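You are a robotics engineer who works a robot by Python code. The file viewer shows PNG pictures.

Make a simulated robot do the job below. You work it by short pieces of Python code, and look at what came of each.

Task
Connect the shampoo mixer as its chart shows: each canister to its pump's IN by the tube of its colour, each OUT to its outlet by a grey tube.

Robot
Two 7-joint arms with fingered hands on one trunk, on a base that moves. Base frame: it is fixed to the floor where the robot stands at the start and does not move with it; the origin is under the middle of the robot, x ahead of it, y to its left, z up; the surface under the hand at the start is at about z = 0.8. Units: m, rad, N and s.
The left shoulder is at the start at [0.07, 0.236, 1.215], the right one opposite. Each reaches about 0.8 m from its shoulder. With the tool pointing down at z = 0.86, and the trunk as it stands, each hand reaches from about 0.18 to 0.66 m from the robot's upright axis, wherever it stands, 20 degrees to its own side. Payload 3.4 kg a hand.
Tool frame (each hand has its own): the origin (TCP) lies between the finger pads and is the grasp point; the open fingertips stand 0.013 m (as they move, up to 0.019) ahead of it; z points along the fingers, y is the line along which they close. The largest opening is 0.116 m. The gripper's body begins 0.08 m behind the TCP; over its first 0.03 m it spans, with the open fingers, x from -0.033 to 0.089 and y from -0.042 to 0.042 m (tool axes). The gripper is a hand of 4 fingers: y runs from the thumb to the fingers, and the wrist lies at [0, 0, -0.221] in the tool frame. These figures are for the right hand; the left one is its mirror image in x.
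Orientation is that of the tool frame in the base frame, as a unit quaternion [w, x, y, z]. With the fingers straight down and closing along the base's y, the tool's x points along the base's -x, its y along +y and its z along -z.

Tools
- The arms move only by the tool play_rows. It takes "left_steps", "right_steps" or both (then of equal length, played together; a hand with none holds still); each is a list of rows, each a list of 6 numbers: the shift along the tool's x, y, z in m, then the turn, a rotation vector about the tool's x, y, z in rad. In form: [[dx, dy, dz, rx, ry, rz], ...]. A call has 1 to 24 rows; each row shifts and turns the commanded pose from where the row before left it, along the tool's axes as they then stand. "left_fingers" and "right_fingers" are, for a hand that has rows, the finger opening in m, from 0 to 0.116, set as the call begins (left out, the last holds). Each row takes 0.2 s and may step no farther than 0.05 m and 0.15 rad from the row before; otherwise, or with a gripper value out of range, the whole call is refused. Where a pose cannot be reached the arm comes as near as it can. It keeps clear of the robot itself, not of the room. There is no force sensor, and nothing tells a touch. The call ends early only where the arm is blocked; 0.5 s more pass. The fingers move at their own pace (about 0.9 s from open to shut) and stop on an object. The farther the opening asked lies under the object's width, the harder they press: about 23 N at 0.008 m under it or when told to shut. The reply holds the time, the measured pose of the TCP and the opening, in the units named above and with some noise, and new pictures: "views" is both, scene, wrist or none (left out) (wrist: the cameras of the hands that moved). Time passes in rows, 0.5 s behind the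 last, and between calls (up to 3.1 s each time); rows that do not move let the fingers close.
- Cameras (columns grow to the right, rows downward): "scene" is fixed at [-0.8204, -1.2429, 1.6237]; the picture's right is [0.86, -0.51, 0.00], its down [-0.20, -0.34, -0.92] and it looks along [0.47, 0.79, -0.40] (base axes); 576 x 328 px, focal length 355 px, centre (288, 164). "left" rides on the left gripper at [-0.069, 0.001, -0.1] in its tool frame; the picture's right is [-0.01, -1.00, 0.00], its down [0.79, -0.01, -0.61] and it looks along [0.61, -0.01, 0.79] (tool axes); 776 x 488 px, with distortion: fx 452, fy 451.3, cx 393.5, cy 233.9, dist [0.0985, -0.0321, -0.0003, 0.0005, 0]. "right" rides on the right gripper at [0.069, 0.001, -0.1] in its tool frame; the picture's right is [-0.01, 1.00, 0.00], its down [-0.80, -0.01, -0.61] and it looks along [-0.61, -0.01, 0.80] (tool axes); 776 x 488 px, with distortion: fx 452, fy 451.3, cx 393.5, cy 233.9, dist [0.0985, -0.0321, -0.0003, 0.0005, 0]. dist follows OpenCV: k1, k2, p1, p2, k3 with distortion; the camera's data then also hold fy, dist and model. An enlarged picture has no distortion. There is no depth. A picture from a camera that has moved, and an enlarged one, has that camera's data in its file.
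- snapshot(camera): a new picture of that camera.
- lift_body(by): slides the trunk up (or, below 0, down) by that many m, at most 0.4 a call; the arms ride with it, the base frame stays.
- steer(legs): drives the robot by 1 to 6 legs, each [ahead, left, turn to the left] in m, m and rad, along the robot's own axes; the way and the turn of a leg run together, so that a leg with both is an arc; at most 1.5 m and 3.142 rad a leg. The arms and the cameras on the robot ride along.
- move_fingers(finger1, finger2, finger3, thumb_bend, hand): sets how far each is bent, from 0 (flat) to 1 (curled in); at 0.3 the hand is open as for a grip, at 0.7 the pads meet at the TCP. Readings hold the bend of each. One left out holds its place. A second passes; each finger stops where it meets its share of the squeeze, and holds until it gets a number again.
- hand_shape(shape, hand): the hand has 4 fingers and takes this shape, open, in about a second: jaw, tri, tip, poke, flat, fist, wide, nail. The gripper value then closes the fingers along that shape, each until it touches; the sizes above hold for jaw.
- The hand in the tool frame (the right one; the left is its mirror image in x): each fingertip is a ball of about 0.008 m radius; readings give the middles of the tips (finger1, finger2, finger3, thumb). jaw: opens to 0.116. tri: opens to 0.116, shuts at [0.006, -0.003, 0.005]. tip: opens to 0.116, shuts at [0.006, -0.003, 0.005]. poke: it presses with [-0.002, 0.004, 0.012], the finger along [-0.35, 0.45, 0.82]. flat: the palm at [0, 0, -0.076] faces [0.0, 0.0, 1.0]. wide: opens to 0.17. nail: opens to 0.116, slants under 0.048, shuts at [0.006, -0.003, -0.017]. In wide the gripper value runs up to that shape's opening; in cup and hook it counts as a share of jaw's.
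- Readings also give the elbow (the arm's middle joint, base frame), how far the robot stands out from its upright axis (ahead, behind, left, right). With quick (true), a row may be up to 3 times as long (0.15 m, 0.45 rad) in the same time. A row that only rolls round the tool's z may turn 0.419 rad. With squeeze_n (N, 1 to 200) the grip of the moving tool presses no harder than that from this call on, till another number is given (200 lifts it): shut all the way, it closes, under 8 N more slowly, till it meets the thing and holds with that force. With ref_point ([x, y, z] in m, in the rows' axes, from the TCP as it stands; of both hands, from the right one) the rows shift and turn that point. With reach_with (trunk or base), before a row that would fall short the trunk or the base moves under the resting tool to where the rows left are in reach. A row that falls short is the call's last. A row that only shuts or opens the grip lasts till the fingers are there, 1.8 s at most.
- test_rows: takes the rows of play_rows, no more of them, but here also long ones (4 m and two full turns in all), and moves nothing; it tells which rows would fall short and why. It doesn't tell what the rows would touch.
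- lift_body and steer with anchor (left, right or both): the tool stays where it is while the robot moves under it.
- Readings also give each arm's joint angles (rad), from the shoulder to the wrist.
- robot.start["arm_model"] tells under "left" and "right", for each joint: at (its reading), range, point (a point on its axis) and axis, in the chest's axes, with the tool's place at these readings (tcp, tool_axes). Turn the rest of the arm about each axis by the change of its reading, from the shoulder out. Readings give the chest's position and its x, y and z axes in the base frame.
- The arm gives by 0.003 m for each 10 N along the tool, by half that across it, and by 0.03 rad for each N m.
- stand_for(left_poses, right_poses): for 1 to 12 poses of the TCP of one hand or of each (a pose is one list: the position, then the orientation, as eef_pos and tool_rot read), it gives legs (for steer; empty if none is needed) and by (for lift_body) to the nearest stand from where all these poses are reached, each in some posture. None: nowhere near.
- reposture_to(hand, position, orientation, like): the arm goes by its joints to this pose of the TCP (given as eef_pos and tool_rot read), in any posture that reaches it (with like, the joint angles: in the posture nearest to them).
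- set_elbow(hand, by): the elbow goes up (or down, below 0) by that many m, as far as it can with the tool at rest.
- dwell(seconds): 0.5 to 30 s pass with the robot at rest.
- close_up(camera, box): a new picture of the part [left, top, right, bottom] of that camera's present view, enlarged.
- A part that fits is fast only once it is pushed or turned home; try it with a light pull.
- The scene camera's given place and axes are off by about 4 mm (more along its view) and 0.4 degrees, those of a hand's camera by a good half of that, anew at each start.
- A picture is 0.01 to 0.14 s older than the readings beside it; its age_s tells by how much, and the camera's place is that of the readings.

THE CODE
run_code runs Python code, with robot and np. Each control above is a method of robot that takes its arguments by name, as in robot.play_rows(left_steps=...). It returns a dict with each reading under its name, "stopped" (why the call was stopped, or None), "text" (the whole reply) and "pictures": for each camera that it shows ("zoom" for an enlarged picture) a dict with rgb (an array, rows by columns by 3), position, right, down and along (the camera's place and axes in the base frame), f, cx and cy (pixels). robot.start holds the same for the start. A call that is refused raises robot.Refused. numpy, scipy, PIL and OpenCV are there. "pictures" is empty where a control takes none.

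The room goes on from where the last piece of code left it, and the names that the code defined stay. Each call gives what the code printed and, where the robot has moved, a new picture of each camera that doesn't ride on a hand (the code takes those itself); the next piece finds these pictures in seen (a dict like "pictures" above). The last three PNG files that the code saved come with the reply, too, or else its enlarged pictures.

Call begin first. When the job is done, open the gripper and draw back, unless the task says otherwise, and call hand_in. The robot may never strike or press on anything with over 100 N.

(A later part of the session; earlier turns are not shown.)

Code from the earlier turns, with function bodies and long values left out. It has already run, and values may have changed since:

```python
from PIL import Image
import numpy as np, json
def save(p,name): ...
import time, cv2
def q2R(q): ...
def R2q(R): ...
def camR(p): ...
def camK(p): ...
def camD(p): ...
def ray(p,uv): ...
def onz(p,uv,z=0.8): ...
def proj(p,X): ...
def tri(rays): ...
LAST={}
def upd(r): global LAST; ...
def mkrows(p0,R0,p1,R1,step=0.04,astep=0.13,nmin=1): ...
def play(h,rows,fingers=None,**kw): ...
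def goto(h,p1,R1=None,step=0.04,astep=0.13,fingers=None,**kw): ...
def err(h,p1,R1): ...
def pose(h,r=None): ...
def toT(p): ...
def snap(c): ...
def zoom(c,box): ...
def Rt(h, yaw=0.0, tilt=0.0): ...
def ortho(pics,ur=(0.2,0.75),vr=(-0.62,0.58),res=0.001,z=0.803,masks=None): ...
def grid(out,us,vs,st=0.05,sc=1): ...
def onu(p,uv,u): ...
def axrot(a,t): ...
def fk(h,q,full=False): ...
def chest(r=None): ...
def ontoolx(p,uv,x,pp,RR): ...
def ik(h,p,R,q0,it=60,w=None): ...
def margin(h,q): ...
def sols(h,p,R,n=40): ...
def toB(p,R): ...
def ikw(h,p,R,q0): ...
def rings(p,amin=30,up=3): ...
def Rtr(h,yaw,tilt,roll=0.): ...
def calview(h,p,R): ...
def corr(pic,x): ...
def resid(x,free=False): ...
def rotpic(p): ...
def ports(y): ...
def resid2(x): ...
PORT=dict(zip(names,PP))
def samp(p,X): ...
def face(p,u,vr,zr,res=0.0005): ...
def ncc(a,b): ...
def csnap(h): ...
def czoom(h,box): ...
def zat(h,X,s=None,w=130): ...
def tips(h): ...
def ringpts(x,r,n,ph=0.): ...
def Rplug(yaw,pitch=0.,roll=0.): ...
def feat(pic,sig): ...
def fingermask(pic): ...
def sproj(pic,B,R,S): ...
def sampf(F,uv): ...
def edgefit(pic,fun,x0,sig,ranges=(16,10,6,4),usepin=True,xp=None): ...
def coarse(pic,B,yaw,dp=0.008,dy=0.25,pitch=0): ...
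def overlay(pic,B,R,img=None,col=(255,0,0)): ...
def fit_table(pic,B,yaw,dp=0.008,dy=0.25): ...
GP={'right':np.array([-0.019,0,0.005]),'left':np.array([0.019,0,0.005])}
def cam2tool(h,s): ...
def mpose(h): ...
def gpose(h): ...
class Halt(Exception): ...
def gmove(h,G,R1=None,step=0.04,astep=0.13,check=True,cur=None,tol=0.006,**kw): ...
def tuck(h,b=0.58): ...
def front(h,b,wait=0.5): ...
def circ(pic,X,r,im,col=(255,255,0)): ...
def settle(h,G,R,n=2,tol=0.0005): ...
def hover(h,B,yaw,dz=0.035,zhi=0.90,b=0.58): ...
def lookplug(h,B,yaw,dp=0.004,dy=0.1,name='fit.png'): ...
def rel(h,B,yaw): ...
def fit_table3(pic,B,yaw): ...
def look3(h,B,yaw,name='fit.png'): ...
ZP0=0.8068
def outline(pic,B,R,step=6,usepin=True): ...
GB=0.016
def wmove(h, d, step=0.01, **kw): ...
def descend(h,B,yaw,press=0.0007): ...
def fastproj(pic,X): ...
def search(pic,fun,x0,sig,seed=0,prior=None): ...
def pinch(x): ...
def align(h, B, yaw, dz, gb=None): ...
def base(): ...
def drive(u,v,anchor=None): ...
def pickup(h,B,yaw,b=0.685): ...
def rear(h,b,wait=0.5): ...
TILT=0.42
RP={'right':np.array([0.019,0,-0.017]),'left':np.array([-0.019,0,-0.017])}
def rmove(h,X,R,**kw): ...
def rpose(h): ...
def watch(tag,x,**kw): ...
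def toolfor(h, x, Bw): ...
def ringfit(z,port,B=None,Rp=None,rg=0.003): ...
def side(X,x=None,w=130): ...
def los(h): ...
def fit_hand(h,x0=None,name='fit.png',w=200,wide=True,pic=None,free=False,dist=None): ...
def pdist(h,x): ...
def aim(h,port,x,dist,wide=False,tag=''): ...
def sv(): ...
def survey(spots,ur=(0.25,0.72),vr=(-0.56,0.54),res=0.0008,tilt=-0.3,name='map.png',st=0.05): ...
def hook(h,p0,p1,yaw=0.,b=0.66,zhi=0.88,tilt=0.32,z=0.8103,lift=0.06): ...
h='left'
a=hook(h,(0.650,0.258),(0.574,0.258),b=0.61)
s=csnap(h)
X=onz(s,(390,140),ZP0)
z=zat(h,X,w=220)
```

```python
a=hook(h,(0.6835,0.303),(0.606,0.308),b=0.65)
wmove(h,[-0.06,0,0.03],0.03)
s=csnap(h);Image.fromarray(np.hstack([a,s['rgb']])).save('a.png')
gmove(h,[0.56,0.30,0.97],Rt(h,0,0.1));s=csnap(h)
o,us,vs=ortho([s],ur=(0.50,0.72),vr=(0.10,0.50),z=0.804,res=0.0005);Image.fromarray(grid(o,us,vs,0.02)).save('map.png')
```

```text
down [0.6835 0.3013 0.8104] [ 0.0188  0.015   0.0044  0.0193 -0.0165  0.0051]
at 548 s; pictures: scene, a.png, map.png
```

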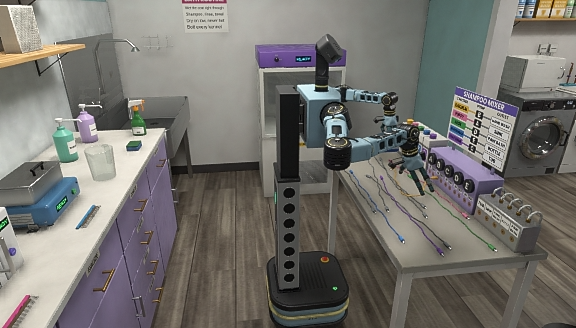

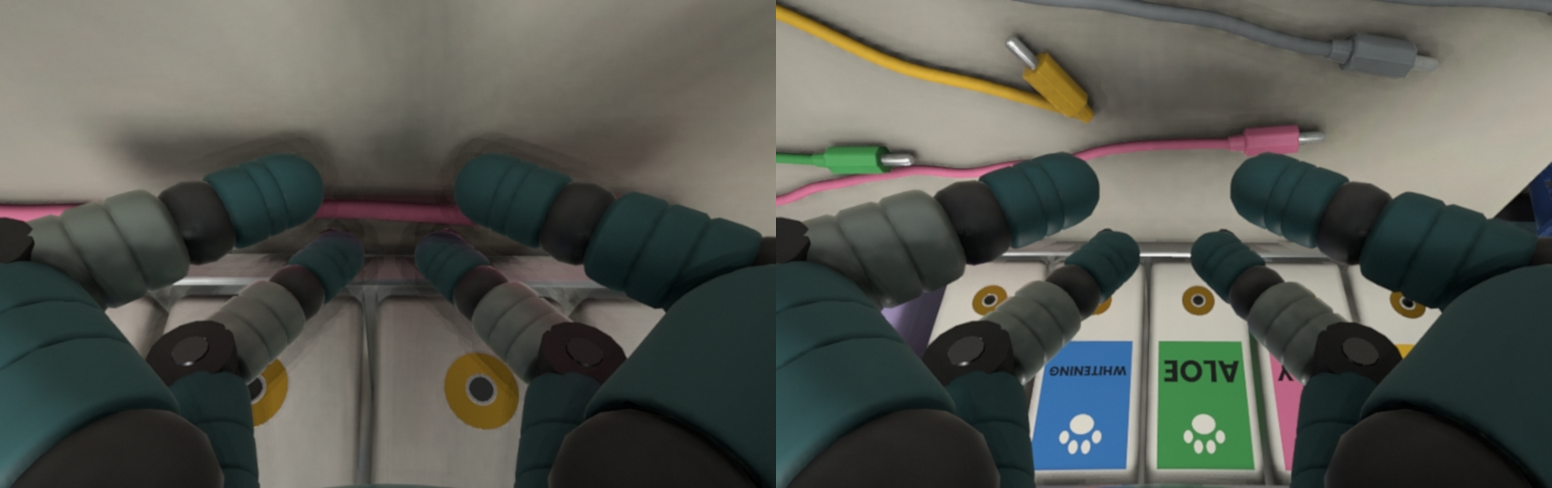

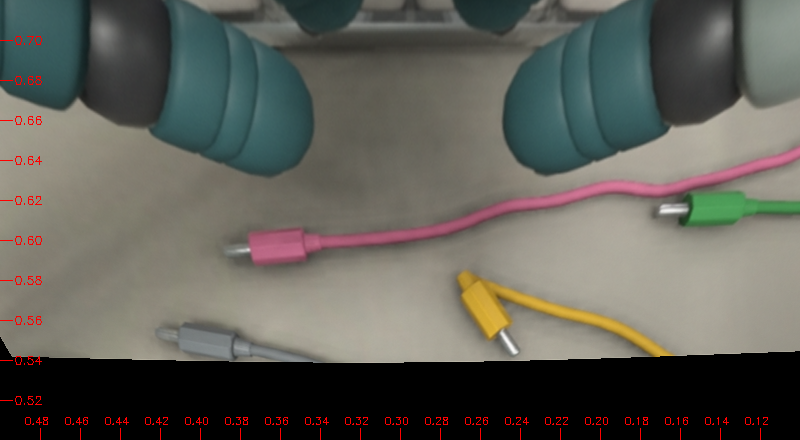

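```python
def tubept(s,X,yaw,half=0.012,z=0.804):
    a=Rplug(yaw)[:,0];n=Rplug(yaw)[:,1];ts=np.arange(-half-0.006,half+0.006,0.0002);ls=np.arange(-0.002,0.0021,0.0005)
    X=np.array([X[0],X[1],z]);Pn=X+ts[None,:,None]*n+ls[:,None,None]*a
    f=np.log(samp(s,Pn).astype(float)+8).mean(0);c=np.stack([f[:,0]-f[:,1],f[:,2]-f[:,1]],1)
    d=np.linalg.norm(c-np.median(c,0),axis=1);k=np.ones(25)/25;sm=np.convolve(d,k,'same')
    side=np.convolve(d,np.r_[np.ones(10),np.zeros(35),np.ones(10)]/20,'same');sc=(sm-side)*(np.abs(ts)<=half);j=sc.argmax()
    return X+ts[j]*n,ts[j],sc[j]
def nailready(h,op=0.018):
    if LAST[h+'_shape']!='nail': upd(robot.hand_shape(shape='nail',hand=h))
    for i in range(4):
        if np.abs(np.abs(tips(h)[:,1])-(op/2+0.008)).max()<0.002 and tips(h)[:,2].max()<-0.014: break
        play(h,[[0]*6]*4,fingers=op)
def over(h,X,yaw,zhi=0.90,z=0.842,op=0.018):
    R=Rt(h,yaw,TILT);g,Rg=rpose(h)
    if g[2]<0.87 and (LAST[h+'_shape']!='nail' or np.linalg.norm((g-X)[:2])>0.03): wmove(h,[0,0,zhi-g[2]],0.03)
    nailready(h,op)
    if np.linalg.norm((g-X)[:2])>0.03: rmove(h,[X[0],X[1],zhi],R)
    rmove(h,[X[0],X[1],z],R);upd(robot.dwell(seconds=0.5))
def mark(pic,im,X,col=(0,0,255)):
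    q=proj(pic,X)[0];cv2.drawMarker(im,(int(q[0]),int(q[1])),col,cv2.MARKER_CROSS,10,1)
def plan_pick(h,B,yaw,op=0.018,back=0.060,dp=0.010,dy=0.3):
    B=np.array([B[0],B[1],ZP0]);over(h,B-back*Rplug(yaw)[:,0],yaw,op=op)
    s=csnap(h);z=zat(h,B-0.012*Rplug(yaw)[:,0],s,w=220);B,Rp,x,q=fit_table(z,B,yaw,dp,dy);yaw=x[2];a=Rplug(yaw)[:,0]
    X,t,sc=tubept(s,B-back*a,yaw);d=B-GB*a-X;hy=np.arctan2(d[1],d[0])
    print('plug',B,round(yaw,3),np.round(q,2),'tube offset',round(t,4),round(sc,3),'hand yaw',round(hy,3))
    im=s['rgb'].copy();mark(s,im,X);Image.fromarray(np.hstack([im,np.pad(overlay(z,B,Rp)[:,190:590],((0,1),(0,0),(0,0)))[:488]])).save('fit.png')
    return B,yaw,X,hy
def pinch_tube(h,X,hy,lift=0.016):
    R=Rt(h,hy,TILT)
    rmove(h,[X[0],X[1],0.820],R,step=0.02);rmove(h,[X[0],X[1],0.8125],R);upd(robot.dwell(seconds=0.5))
    g=rpose(h)[0];wmove(h,[0,0,0.8068-g[2]],0.002);print('down',np.round((rpose(h)[0]-X)*1000,1),tips(h)[[0,3],1:].ravel())
    play(h,[[0]*6]*5,fingers=0.0,squeeze_n=200)
    wmove(h,[0,0,lift],0.004);T=tips(h);print('rear gap',round((T[0,1]-T[3,1])*1000,1),'front gap',round((T[1,1]-T[2,1])*1000,1),rpose(h)[0])
def swing(h):
    front(h,0.45,1.6)
    if tips(h)[1:3,2].min()<0.002: upd(robot.dwell(seconds=1.0))
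    print('front',tips(h)[1:3].ravel())
B,yaw,X,hy=plan_pick(h,[0.596,0.375],1.65);print(LAST['left_joint angles'])
```

```text
plug [0.5945 0.3735 0.8068] 1.674 [140.     1.24   0.99] tube offset -0.0004 0.629 hand yaw 1.683
[1.155, 0.405, -1.459, 1.086, 0.955, -1.642, 0.794]
at 556 s; pictures: scene, fit.png
```

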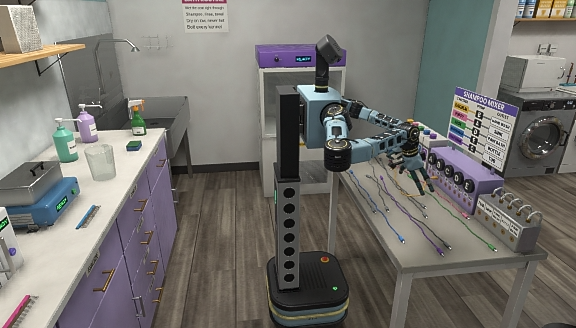

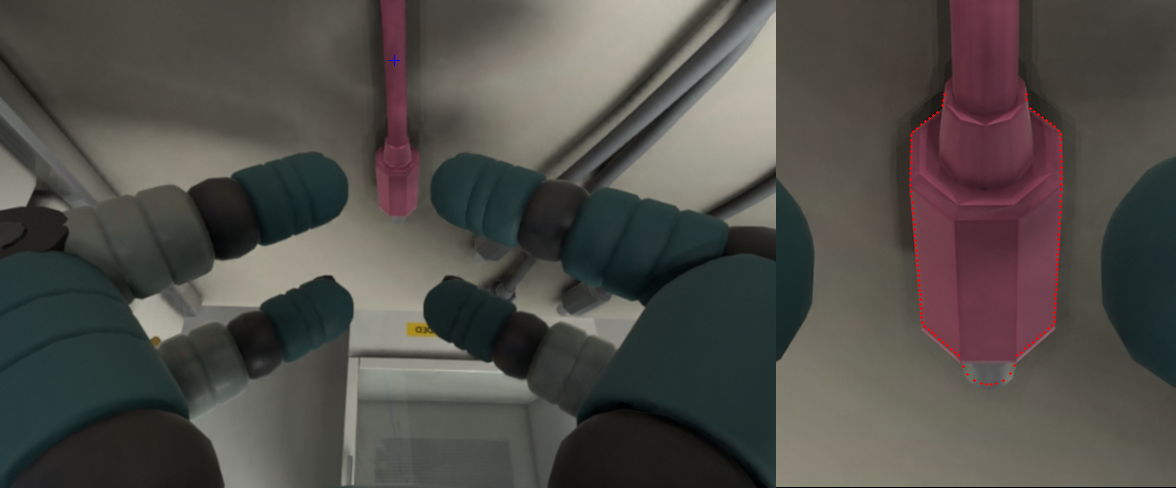

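```python
def anchor(h,x,back):
    # slide the plug along the line of sight till it is 'back' from the rear pinch
    C=los(h);rp=Rt(h,0,TILT)@(RP[h]-GP[h]);m=x[:3]-0.013*Rplug(*x[3:6])[:,0];d=(m-C)/np.linalg.norm(m-C);y=x.copy()
    for i in range(5): y[:3]+=d*(back-np.linalg.norm(y[:3]-rp))
    return y
ims=[];pinch_tube(h,X,hy);swing(h)
x=watch('hang',[0.016,0.0,-0.003,0,-0.1,0],free=True);print(anchor(h,x,0.060))
Image.fromarray(np.hstack([snap(h)['rgb'][:400],ims[0]])).save('fit.png')
```

```text
down [1.1 1.5 5.2] [ 0.0172 -0.0172 -0.0161 -0.0182]
rear gap 14.6 front gap 9.9 [0.6031 0.3137 0.8231]
front [ 0.0184  0.0436  0.0051  0.0192 -0.0441  0.0051]
hang 565.1 B [ 15.7 -11.7  -1.2] ypr [-0.174 -0.103  0.128] axis at pinch [-8.9  0.4] [152.     0.03   1.  ] [ 0.0436  0.0051 -0.0441  0.0051]
[ 0.0149 -0.0116 -0.0008 -0.1737 -0.1026  0.1283]
at 565 s; pictures: scene, fit.png
```

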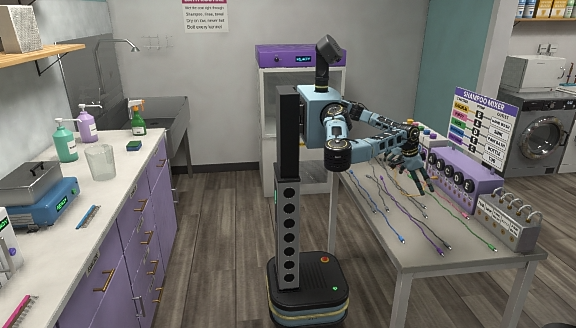

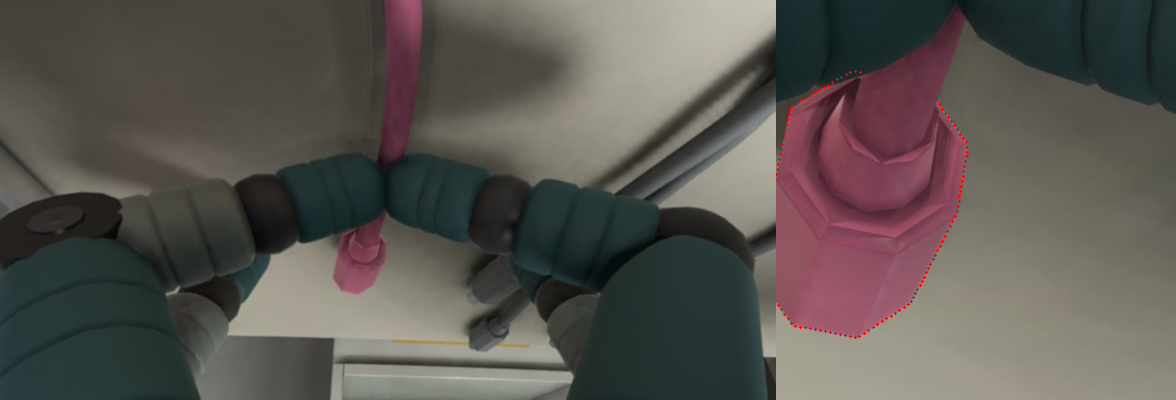

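```python
def close_front(h,x,back=0.060):
    front(h,0.615,0.5);front(h,0.72,1.5)
    x=watch('shut',np.r_[x[0],0,x[2],0,x[4],x[5]/2]);xa=anchor(h,x,back);print('anchored',np.round(xa[:3]*1000,1),'rear gap',round((tips(h)[0,1]-tips(h)[3,1])*1000,1));return x,xa
ims=[];x,xa=close_front(h,x)
Image.fromarray(np.hstack([snap(h)['rgb'][:400],ims[0]])).save('fit.png')
```

```text
shut 568.9 B [17.8  0.1 -1.2] ypr [ 0.061 -0.082  0.098] axis at pinch [-0.9  0.3] [110.     0.04   1.  ] [ 0.0148  0.0059 -0.0119  0.0056]
anchored [16.1  0.2 -0.4] rear gap 14.6
at 569 s; pictures: scene, fit.png
```

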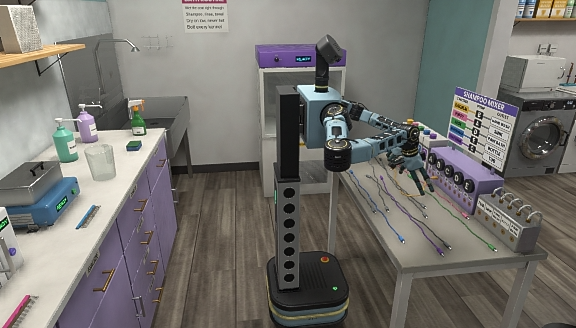

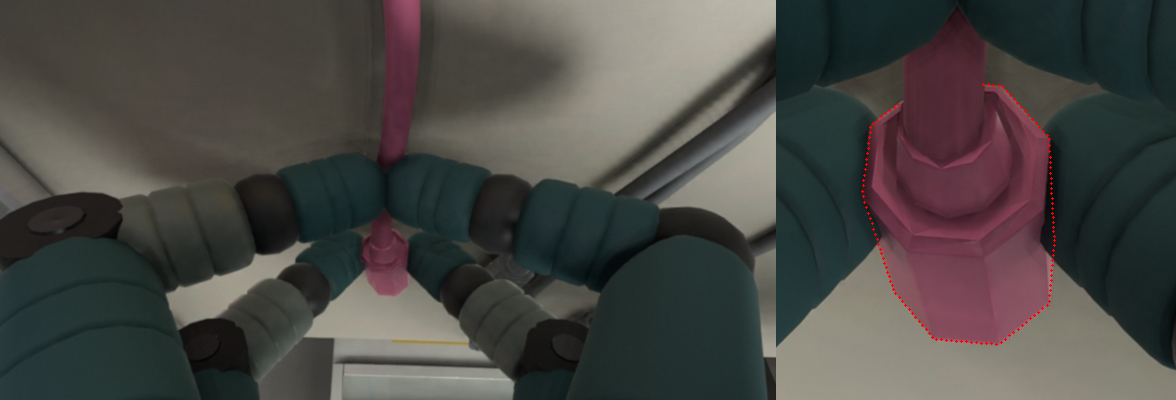

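```python
def carry(h,x,port,via=(),zc=0.885):
    g,R=gpose(h);wmove(h,[0,0,max(0.0,zc-g[2])],0.015)
    for p,yw in via: gmove(h,p,Rt(h,yw,TILT+0.05),step=0.025,astep=0.1)
    G,R=toolfor(h,x,port+[-0.045,0,0.035]);gmove(h,G,R,step=0.025,astep=0.1)
def lineup(h,port,x,D):
    G,R=toolfor(h,x,port+[-0.031,0,0.012]);gmove(h,G,R,step=0.015)
    G,R=toolfor(h,x,port+[-0.030,0,0.0]);gmove(h,G,R,step=0.01);upd(robot.dwell(seconds=0.5))
    x,c,tip,a,cur=aim(h,port,x,D,True,'far')
    G,R=toolfor(h,x,c+[-0.023,0,0]);gmove(h,G,R,cur=cur);upd(robot.dwell(seconds=0.5))
    x,c,tip,a,cur=aim(h,port,x,D,False,'mid')
    wmove(h,c+[-0.0045,0,0]-tip);upd(robot.dwell(seconds=0.5))
    for i in range(3):
        x,c,tip,a,cur=aim(h,port,x,D,False,'near');e=tip-c
        if np.abs(e[1:]).max()<0.00055 or i==2: break
        wmove(h,[0,-e[1],-e[2]]);upd(robot.dwell(seconds=0.5))
    return x,e
ims=[];port=PORT['pink'];x=(x+xa)/2;D=pdist(h,xa)+0.0003
carry(h,x,port,[([0.605,0.385,0.885],0.8)])
x,e=lineup(h,port,x,D);print(LAST['left_joint angles'])
Image.fromarray(np.hstack([snap(h)['rgb'][:487],ims[0],ims[-1]])).save('fit.png')
```

```text
far tip-hole [-16.1  -0.6   0.2] axis [-0.01  -0.005] ring [ 1.4 -0.2] [84.   10.69  0.03] | inhand [16.5 -0.1 -0.5] [ 0.052 -0.088  0.081] [93.    0.49  1.  ]
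mid tip-hole [-11.5   0.2   0.4] axis [-0.     0.002] ring [ 0.1 -0. ] [78.   10.83  0.03] | inhand [16.5 -0.1 -0.5] [ 0.051 -0.089  0.061] [91.   0.5  1. ]
near tip-hole [-3.3  0.4 -0.7] axis [-0.002  0.003] ring [ 1.1 -1.1] [74.   10.77  0.02] | inhand [16.5 -0.1 -0.5] [ 0.05  -0.088  0.062] [92.    0.46  1.  ]
near tip-hole [-2.3 -0.8 -0.2] axis [-0.001  0.003] ring [-0.4  0.1] [66.   10.75  0.  ] | inhand [16.5 -0.1 -0.5] [ 0.051 -0.088  0.059] [93.    0.47  1.  ]
near tip-hole [-2.9  0.2  0.4] axis [-0.002  0.002] ring [ 0.2 -0.8] [69.  10.8  0. ] | inhand [16.5 -0.1 -0.5] [ 0.05  -0.09   0.066] [93.    0.44  1.  ]
[1.22, 0.939, -1.644, 1.491, 1.009, -0.792, -0.82]
at 582 s; pictures: scene, fit.png
```

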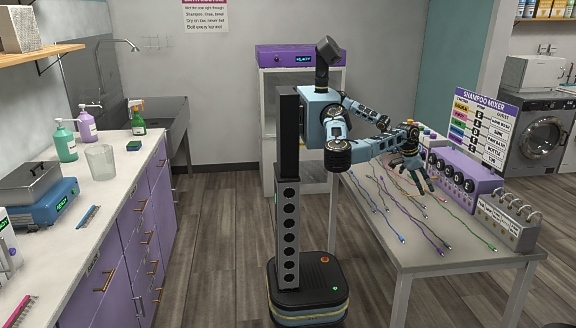

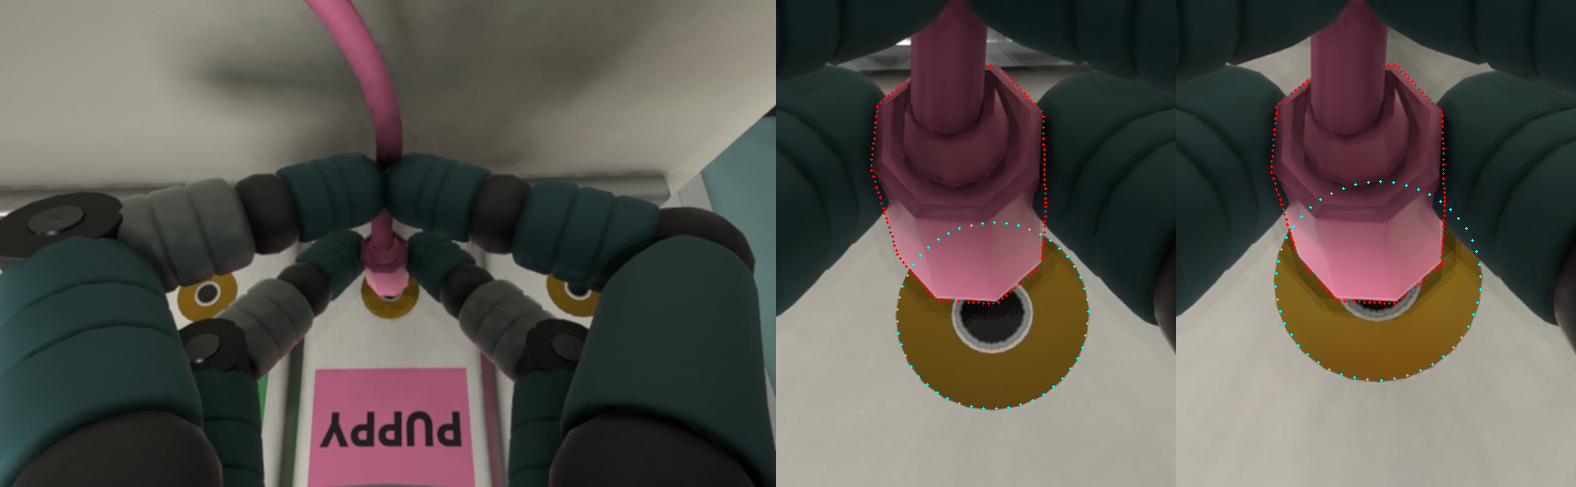

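```python
def push(h,port,x,D,e):
    u0=e[0];cmd=0
    for d in (-u0+0.004,0.005,0.005,0.004,0.003):
        wmove(h,[d,0,0],0.0025);cmd+=d;x1,c,tip,a,cur=aim(h,port,x,D,False,'in %.0f'%((u0+cmd)*1000));dep=(tip-c)[0]
        if np.abs(x1[3:5]-x[3:5]).max()>0.12 or (u0+cmd<0.0145 and u0+cmd-dep>0.0055):
            print('NOT GOING IN');wmove(h,[-cmd,0,0],0.004);return x1,False
    home=dep
    wmove(h,[-0.010,0,0],0.003);x1,c,tip,a,cur=aim(h,port,x1,D,False,'pull')
    wmove(h,[0.009,0,0],0.003);x1,c,tip,a,cur=aim(h,port,x1,D,False,'home');wmove(h,[-0.003,0,0])
    return x1,home>0.0115
def letgo(h,b=0.635,op=0.018):
    front(h,b,0.5)
    for i in range(6):
        play(h,[[0]*6]*5,fingers=op);T=tips(h)
        if T[0,1]-T[3,1]>0.016+op*0.6: break
    print('open',i,T.ravel())
    play(h,[[0,0,-0.01,0,0,0]]*4)
def seated(h,port,name='a.png'):
    s=csnap(h);z=zat(h,port+[-0.008,0,0],s,w=150);return z
ims=[];x,ok=push(h,port,x,D,e);print(ok)
if ok:
    letgo(h);z=seated(h,port);Image.fromarray(np.hstack([ims[-3],ims[-2],z['rgb']])).save('fit.png')
```

```text
in 4 tip-hole [1.3 0.2 1.6] axis [0.002 0.021] ring [-0.1 -0.1] [64.   10.85  0.01] | inhand [16.5 -0.1 -0.2] [ 0.054 -0.068  0.06 ] [102.     0.24   1.  ]
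in 9 tip-hole [5.6 0.1 1.4] axis [0.007 0.027] ring [ 0.6 -0.8] [59.   10.85  0.03] | inhand [16.5 -0.  -0.2] [ 0.059 -0.065  0.056] [107.     0.48   1.  ]
in 14 tip-hole [8.  0.  1.3] axis [0.008 0.024] ring [ 0.7 -1. ] [56.   10.82  0.03] | inhand [16.4 -0.2 -0.3] [ 0.059 -0.066  0.045] [131.     0.49   0.93]
NOT GOING IN
False
at 587 s; pictures: scene, 1141_zoom.png, 1145_zoom.png, 1149_zoom.png
```

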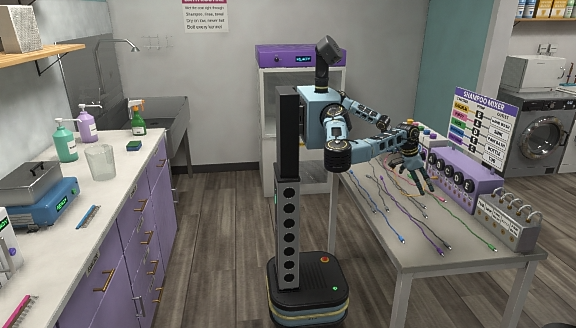

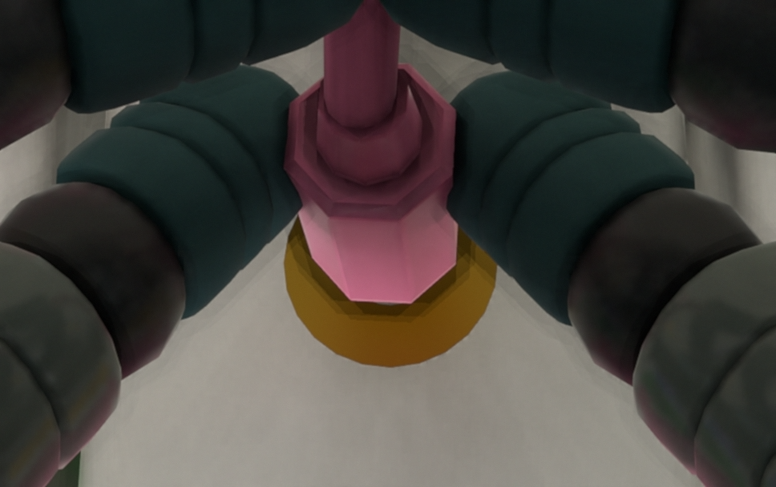

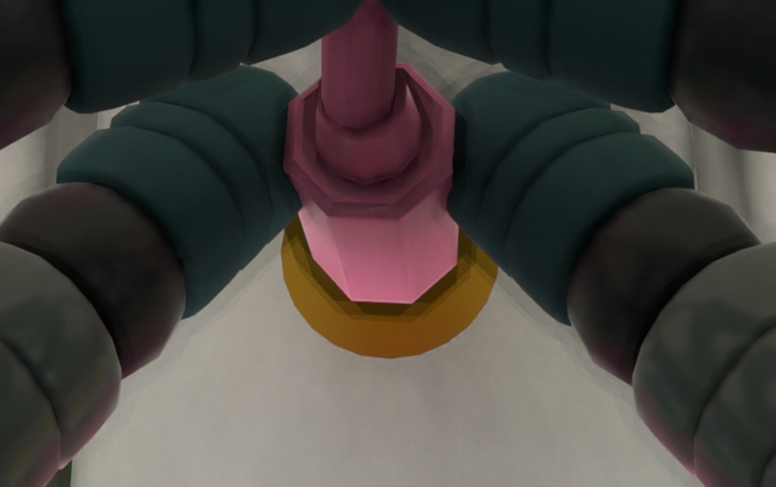

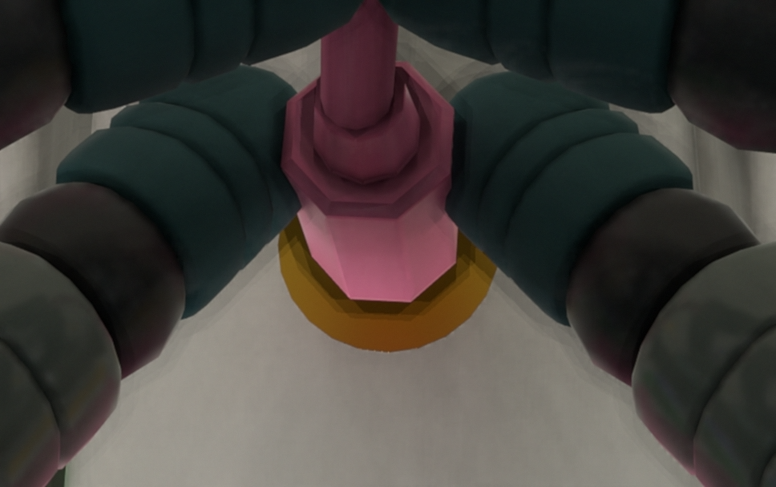

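```python
def push(h,port,x,D,e):
    u0=e[0];cmd=0;deps=[]
    for d in (-u0+0.004,0.005,0.006,0.004,0.003):
        wmove(h,[d,0,0],0.0025);cmd+=d;x1,c,tip,a,cur=aim(h,port,x,D,False,'in %.0f'%((u0+cmd)*1000));dep=(tip-c)[0];deps.append(dep)
        if np.abs(x1[3:5]-x[3:5]).max()>0.15 or (len(deps)==3 and dep<0.0045):
            print('NOT GOING IN');wmove(h,[-cmd,0,0],0.004);return x1,False
    home=dep
    wmove(h,[-0.010,0,0],0.003);x1,c,tip,a,cur=aim(h,port,x1,D,False,'pull')
    wmove(h,[0.010,0,0],0.003);x1,c,tip,a,cur=aim(h,port,x1,D,False,'home');wmove(h,[-0.004,0,0])
    return x1,home>0.0105
ims=[];x,c,tip,a,cur=aim(h,port,x,D,False,'now');e=tip-c
x,ok=push(h,port,x,D,e);print(ok)
Image.fromarray(np.hstack([ims[0],ims[-3],ims[-2],ims[-1]])).save('fit.png')
```

```text
now tip-hole [-2.4 -0.   0.7] axis [0.001 0.008] ring [1.4 0.2] [68.   10.77  0.02] | inhand [16.5  0.1 -0.4] [ 0.053 -0.084  0.054] [96.    0.46  1.  ]
in 4 tip-hole [0.5 0.2 1.7] axis [0.011 0.028] ring [ 1.2 -1.2] [65.   10.86  0.01] | inhand [16.5  0.3 -0.1] [ 0.063 -0.062  0.049] [98.    0.44  1.  ]
in 9 tip-hole [6.1 0.1 1.2] axis [0.011 0.036] ring [-1.  -0.5] [61.   10.8   0.01] | inhand [16.5  0.3 -0. ] [ 0.064 -0.056  0.054] [101.    0.1   1. ]
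in 15 tip-hole [10.9  0.   1.1] axis [0.002 0.05 ] ring [ 0.6 -0.7] [57.  10.8  0. ] | inhand [16.6 -0.1  0.3] [ 0.054 -0.041  0.045] [130.     0.48   0.92]
in 19 tip-hole [12.9 -0.1  0.9] axis [-0.002  0.03 ] ring [ 0.6 -0.5] [53.   10.79  0.03] | inhand [16.5 -0.5 -0.1] [ 0.051 -0.059  0.049] [138.     0.52   0.93]
in 22 tip-hole [13.4 -0.   1. ] axis [0.001 0.039] ring [-0.2  0.8] [53.   10.8   0.02] | inhand [16.4 -0.6 -0.2] [ 0.054 -0.05   0.06 ] [139.     0.52   0.93]
pull tip-hole [11.9  0.   1.2] axis [-0.001  0.023] ring [-0.6 -0.5] [53.   10.85  0.02] | inhand [16.6 -0.1 -0.1] [ 0.052 -0.069  0.049] [137.     0.53   0.96]
home tip-hole [13.6 -0.1  0.9] axis [0.    0.037] ring [0.4 0.6] [53.   10.8   0.03] | inhand [16.4 -0.3 -0.3] [ 0.054 -0.053  0.056] [141.     0.53   0.94]
True
at 594 s; pictures: scene, fit.png
```

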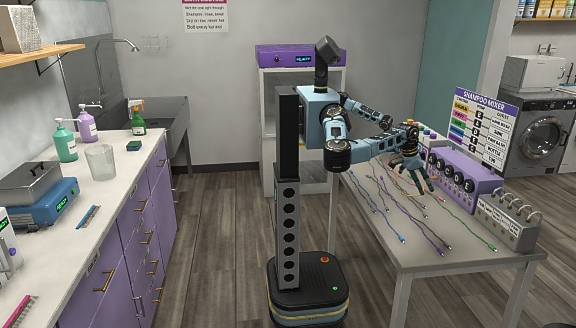

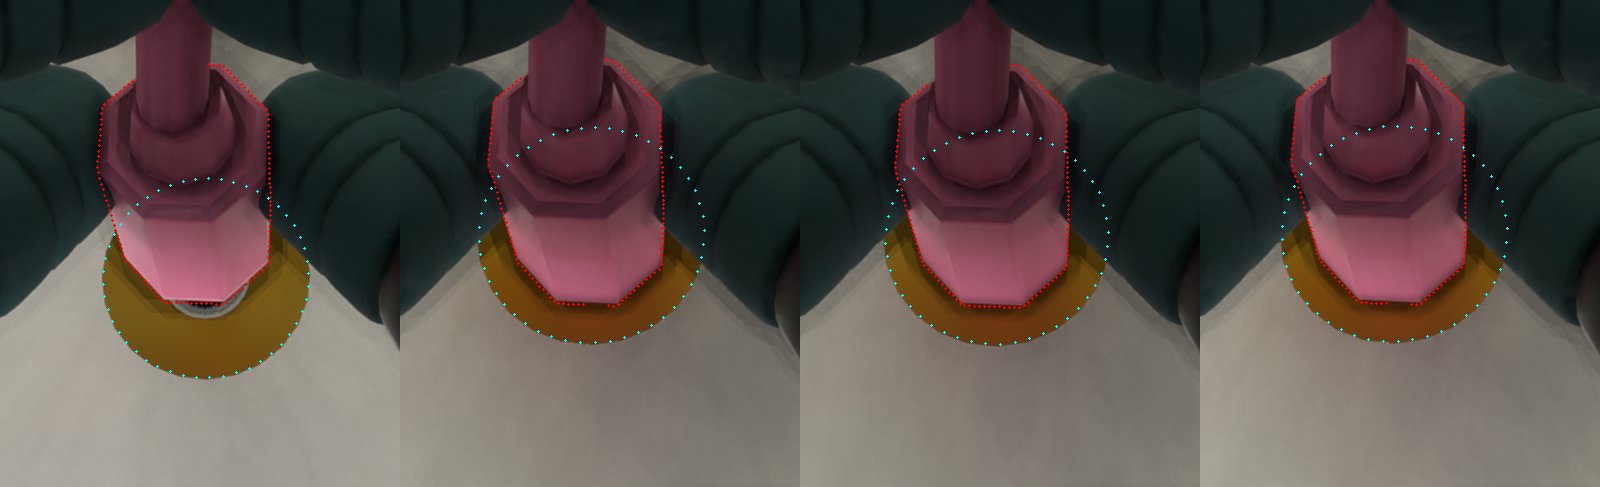

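```python
letgo(h);wmove(h,[-0.02,0,0.02],0.02)
def inspect(h,port,yaw=1.0,w=130):
    G=port+np.array([-0.075,-0.05*np.sign(yaw),0.085]);gmove(h,G,Rt(h,yaw,0.1));return zat(h,port+[-0.008,0,0],w=w)
z=inspect(h,port,1.1);save(z,'a.png')
```

```text
open 0 [-0.0193  0.0188 -0.0179  0.0191  0.0171 -0.017   0.0194 -0.0174 -0.0175 -0.0194 -0.0167 -0.017 ]
at 602 s; pictures: scene, a.png
```

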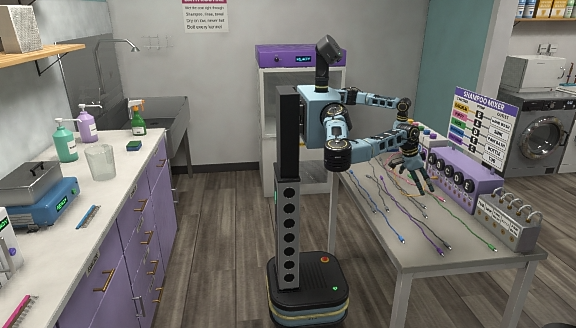

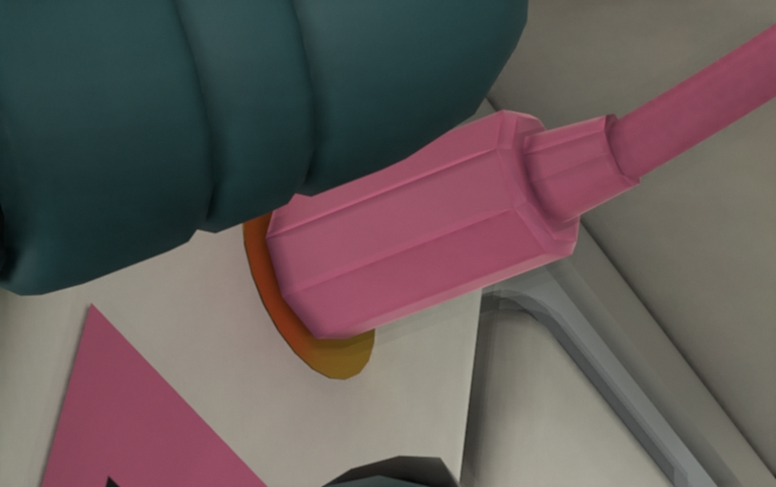

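```python
P=survey([('left',[0.42,0.38,1.04]),('left',[0.42,0.14,1.04])],tilt=0.0,ur=(0.37,0.72),vr=(-0.15,0.54),res=0.0006)
```

```text
at 609 s; pictures: scene, map.png
```

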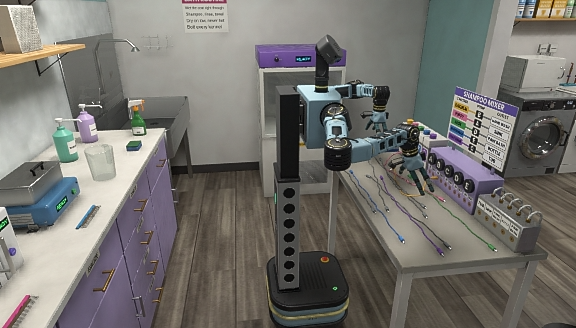

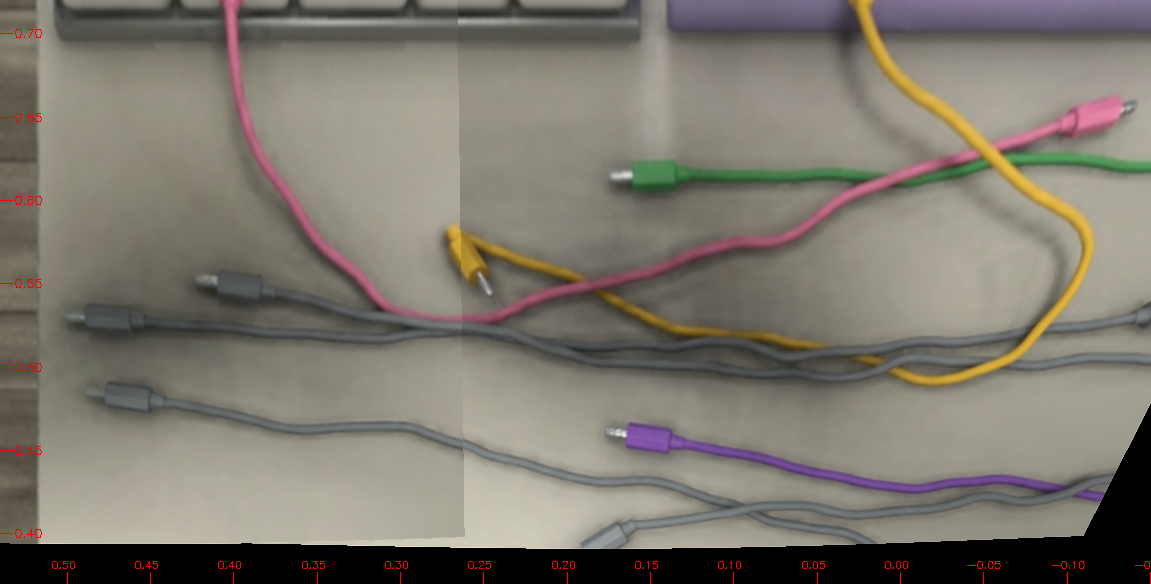

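```python
SCH={'right':0.978,'left':0.99};SC=SCH[h]
X=np.array([0.565,0.230,0.804]);hy=1.22
gmove(h,[0.52,0.2,0.97],Rt(h,0.6,0.3))
over(h,X,hy,op=0.011,z=0.85)
s=csnap(h);X,t,sc=tubept(s,X,hy,half=0.006);print(X,t,sc)
o,us,vs=ortho([s],ur=(0.52,0.62),vr=(0.18,0.30),z=0.805,res=0.0002);o=grid(o,us,vs,0.01)
cv2.drawMarker(o,(int((vs[0]-X[1])/0.0002),int((us[0]-X[0])/0.0002)),(0,0,255),cv2.MARKER_CROSS,14,1)
Image.fromarray(np.hstack([s['rgb'],o[:488]])).save('fit.png')
```

```text
[0.5646 0.2301 0.804 ] 0.0004000000000000323 0.9523674658075009
at 617 s; pictures: scene, fit.png
```

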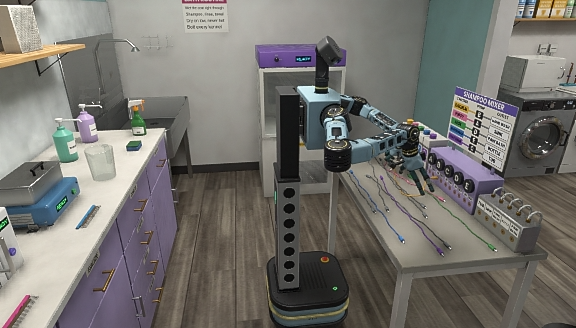

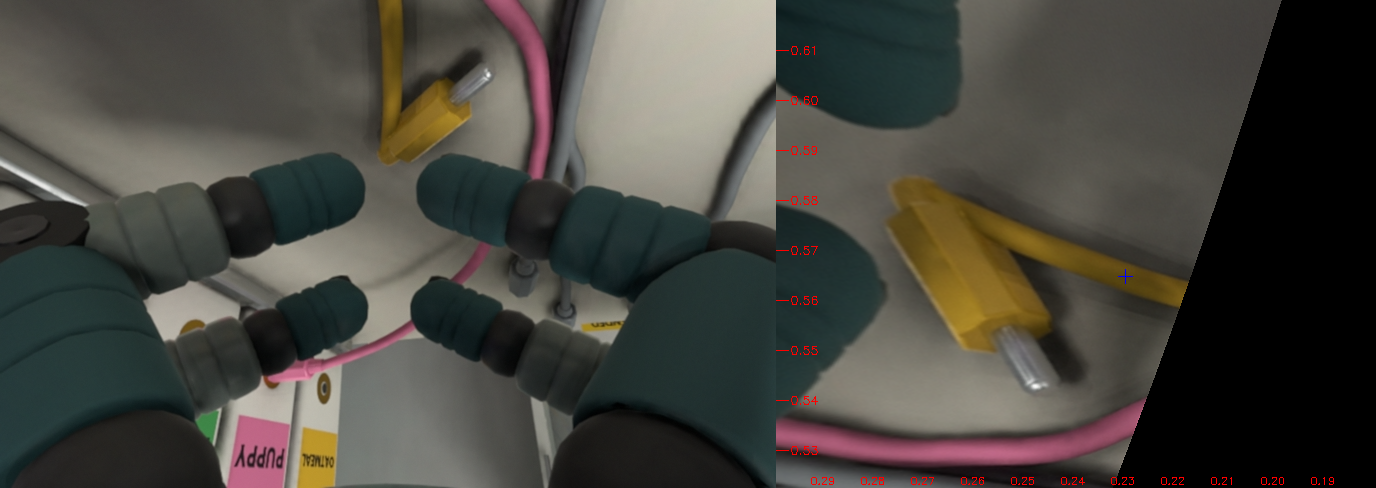

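```python
pinch_tube(h,X,hy,lift=0.018)
wmove(h,[0.025,0.055,0.008],0.01);wmove(h,[0.005,0.02,0.03],0.01);upd(robot.dwell(seconds=1.0));a1=snap(h)['rgb']
g=rpose(h)[0];print(g);a=Rplug(hy)[:,0]
wmove(h,[0,0,-0.012],0.004);wmove(h,-0.035*a+[0,0,0.8125-(g[2]-0.012)],0.005);a2=snap(h)['rgb']
Image.fromarray(np.hstack([a1,a2])).save('fit.png');print(rpose(h)[0])
```

```text
down [ 2.3 -0.1  4.2] [ 0.0126 -0.0181 -0.0131 -0.0177]
rear gap 13.6 front gap 10.7 [0.5646 0.2295 0.824 ]
[0.5951 0.3041 0.862 ]
[0.5839 0.2722 0.813 ]
at 632 s; pictures: scene, fit.png
```

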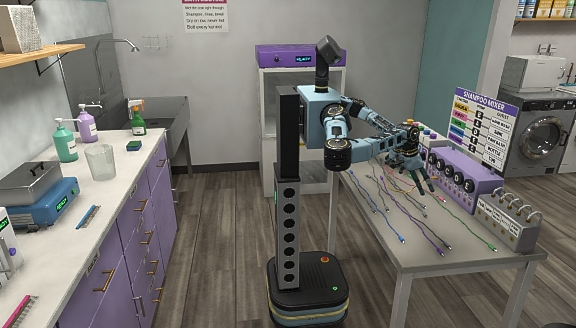

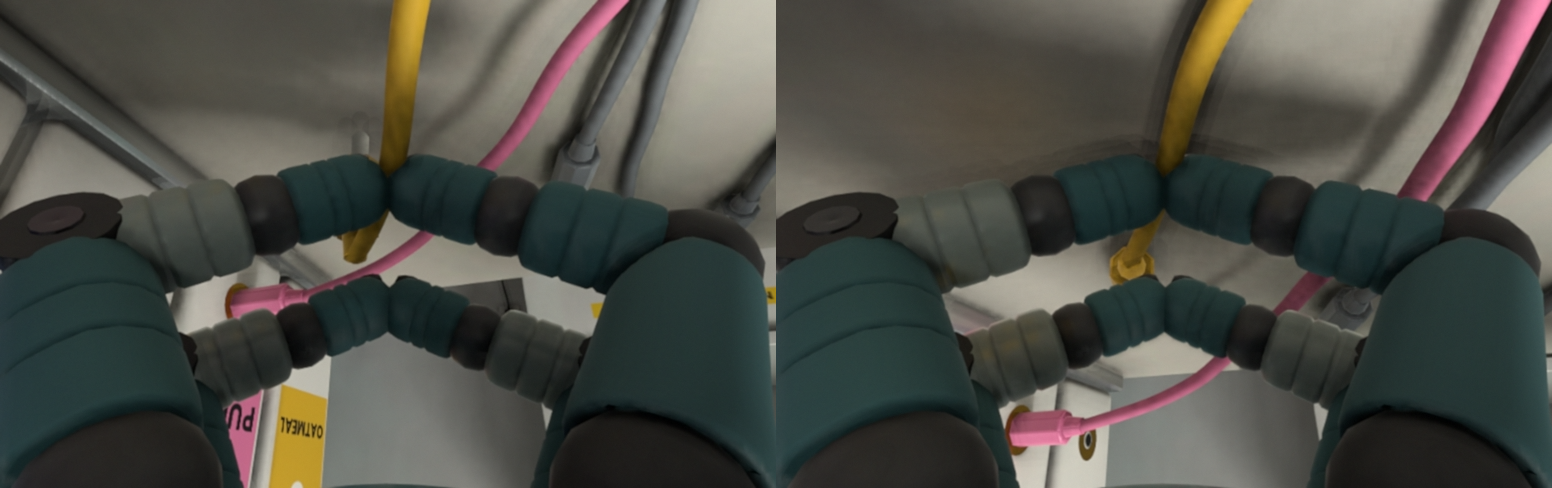

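```python
wmove(h,[0,0,-0.003]);play(h,[[0]*6]*5,fingers=0.018);wmove(h,[0,0,0.03],0.015)
s=csnap(h);save(s,'a.png')
o,us,vs=ortho([s],ur=(0.55,0.67),vr=(0.24,0.38),z=0.806,res=0.00025);Image.fromarray(grid(o,us,vs,0.01)).save('map.png')
```

```text
at 635 s; pictures: scene, a.png, map.png
```

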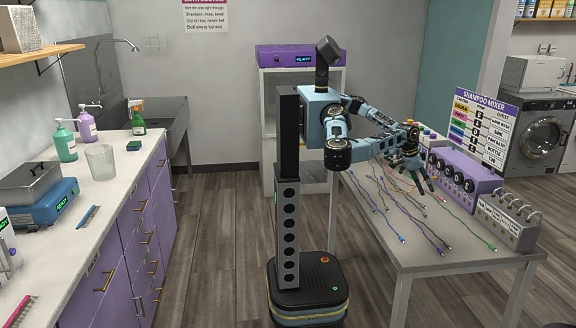

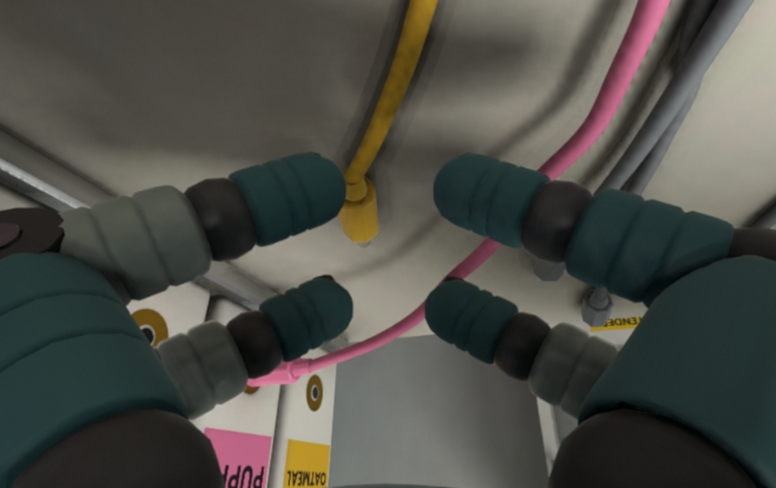

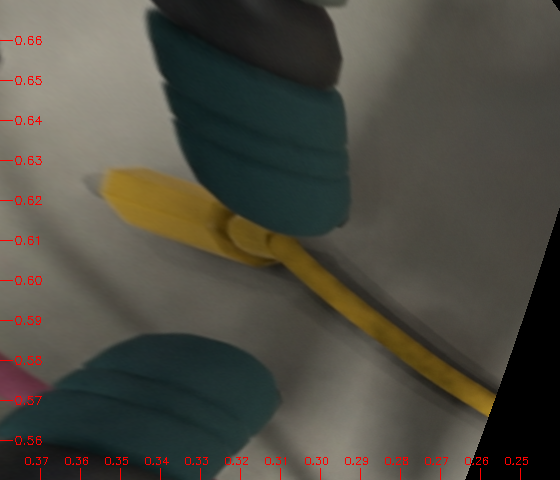

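```python
X=np.array([0.589,0.291,0.804]);hy=0.9
over(h,X,hy,z=0.842);B,yaw=lookplug(h,np.array([0.620,0.341,ZP0]),1.25,0.008,0.25)
s=csnap(h);J=B-0.029*Rplug(yaw)[:,0];X,t,sc=tubept(s,J-0.031*Rplug(0.83)[:,0],0.83,half=0.006);print(B,J,X,t,sc,np.linalg.norm((J-X)[:2]))
ims=[];pinch_tube(h,X,hy,lift=0.016);swing(h)
x=watch('hang',[0.014,0.005,-0.008,0.3,-0.35,0],free=True)
Image.fromarray(np.hstack([snap(h)['rgb'][:400],ims[0]])).save('fit.png')
```

```text
plug [ 0.6186  0.3402  1.2549 -0.     -0.0019] (153, 0.46209633384195087, 1.0)
[0.6186 0.3402 0.8068] [0.6096 0.3126 0.8068] [0.5906 0.288  0.804 ] -0.0025999999999999756 0.9511440408319185 0.031108841187032353
down [-0.   0.   5.1] [ 0.0169 -0.0184 -0.0173 -0.0167]
rear gap 14.9 front gap 12.0 [0.589  0.2888 0.8232]
front [ 0.0191  0.0448  0.0035  0.0187 -0.0448  0.0053]
hang 645.6 B [ 12.2   8.1 -11.1] ypr [ 0.406 -0.367  0.003] axis at pinch [ 2.8 -6. ] [99.    0.1   0.92] [ 0.0448  0.0035 -0.0448  0.0053]
at 646 s; pictures: scene, fit.png
```

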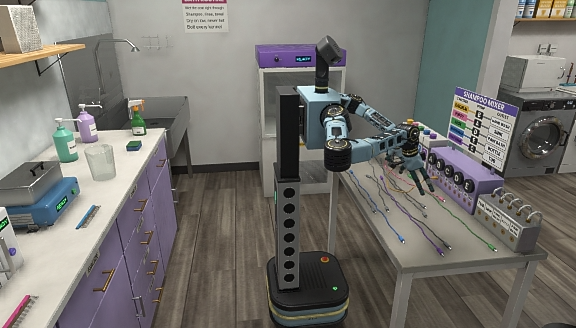

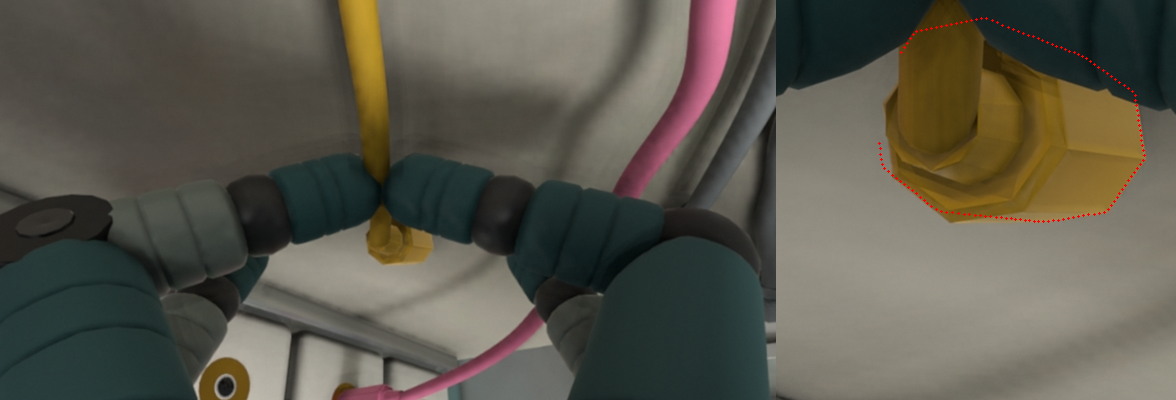

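```python
ims=[]
n=Rplug(hy)[:,1];g=gpose(h)[0]
gmove(h,g+0.013*n+[0,0,-0.002],Rt(h,hy,0.2),step=0.005,astep=0.05)
front(h,0.6,0.6)
x=watch('tilted',[0.016,0.0,-0.004,0.05,-0.15,0],free=True);print(gpose(h)[0])
g=gpose(h)[0];wmove(h,[0,0,0.8112-g[2]],0.002)
x=watch('low',np.r_[x[0],x[1],x[2]+0.003,x[3],x[4]+0.12,x[5]],free=True);print(gpose(h)[0])
Image.fromarray(np.hstack([snap(h)['rgb'][:400]]+ims)).save('fit.png')
```

```text
tilted 648.5 B [14.8  0.5 -5.1] ypr [ 0.088 -0.244  0.217] axis at pinch [-0.8 -1.4] [164.     0.47   0.99] [ 0.0238  0.0049 -0.0236  0.005 ]
[0.607  0.3315 0.8154]
low 649.5 B [14.8  0.6 -1.8] ypr [ 0.086 -0.156  0.158] axis at pinch [-0.7  0.5] [166.     0.43   0.99] [ 0.0238  0.0049 -0.0236  0.005 ]
[0.6082 0.3304 0.813 ]
at 650 s; pictures: scene, fit.png
```

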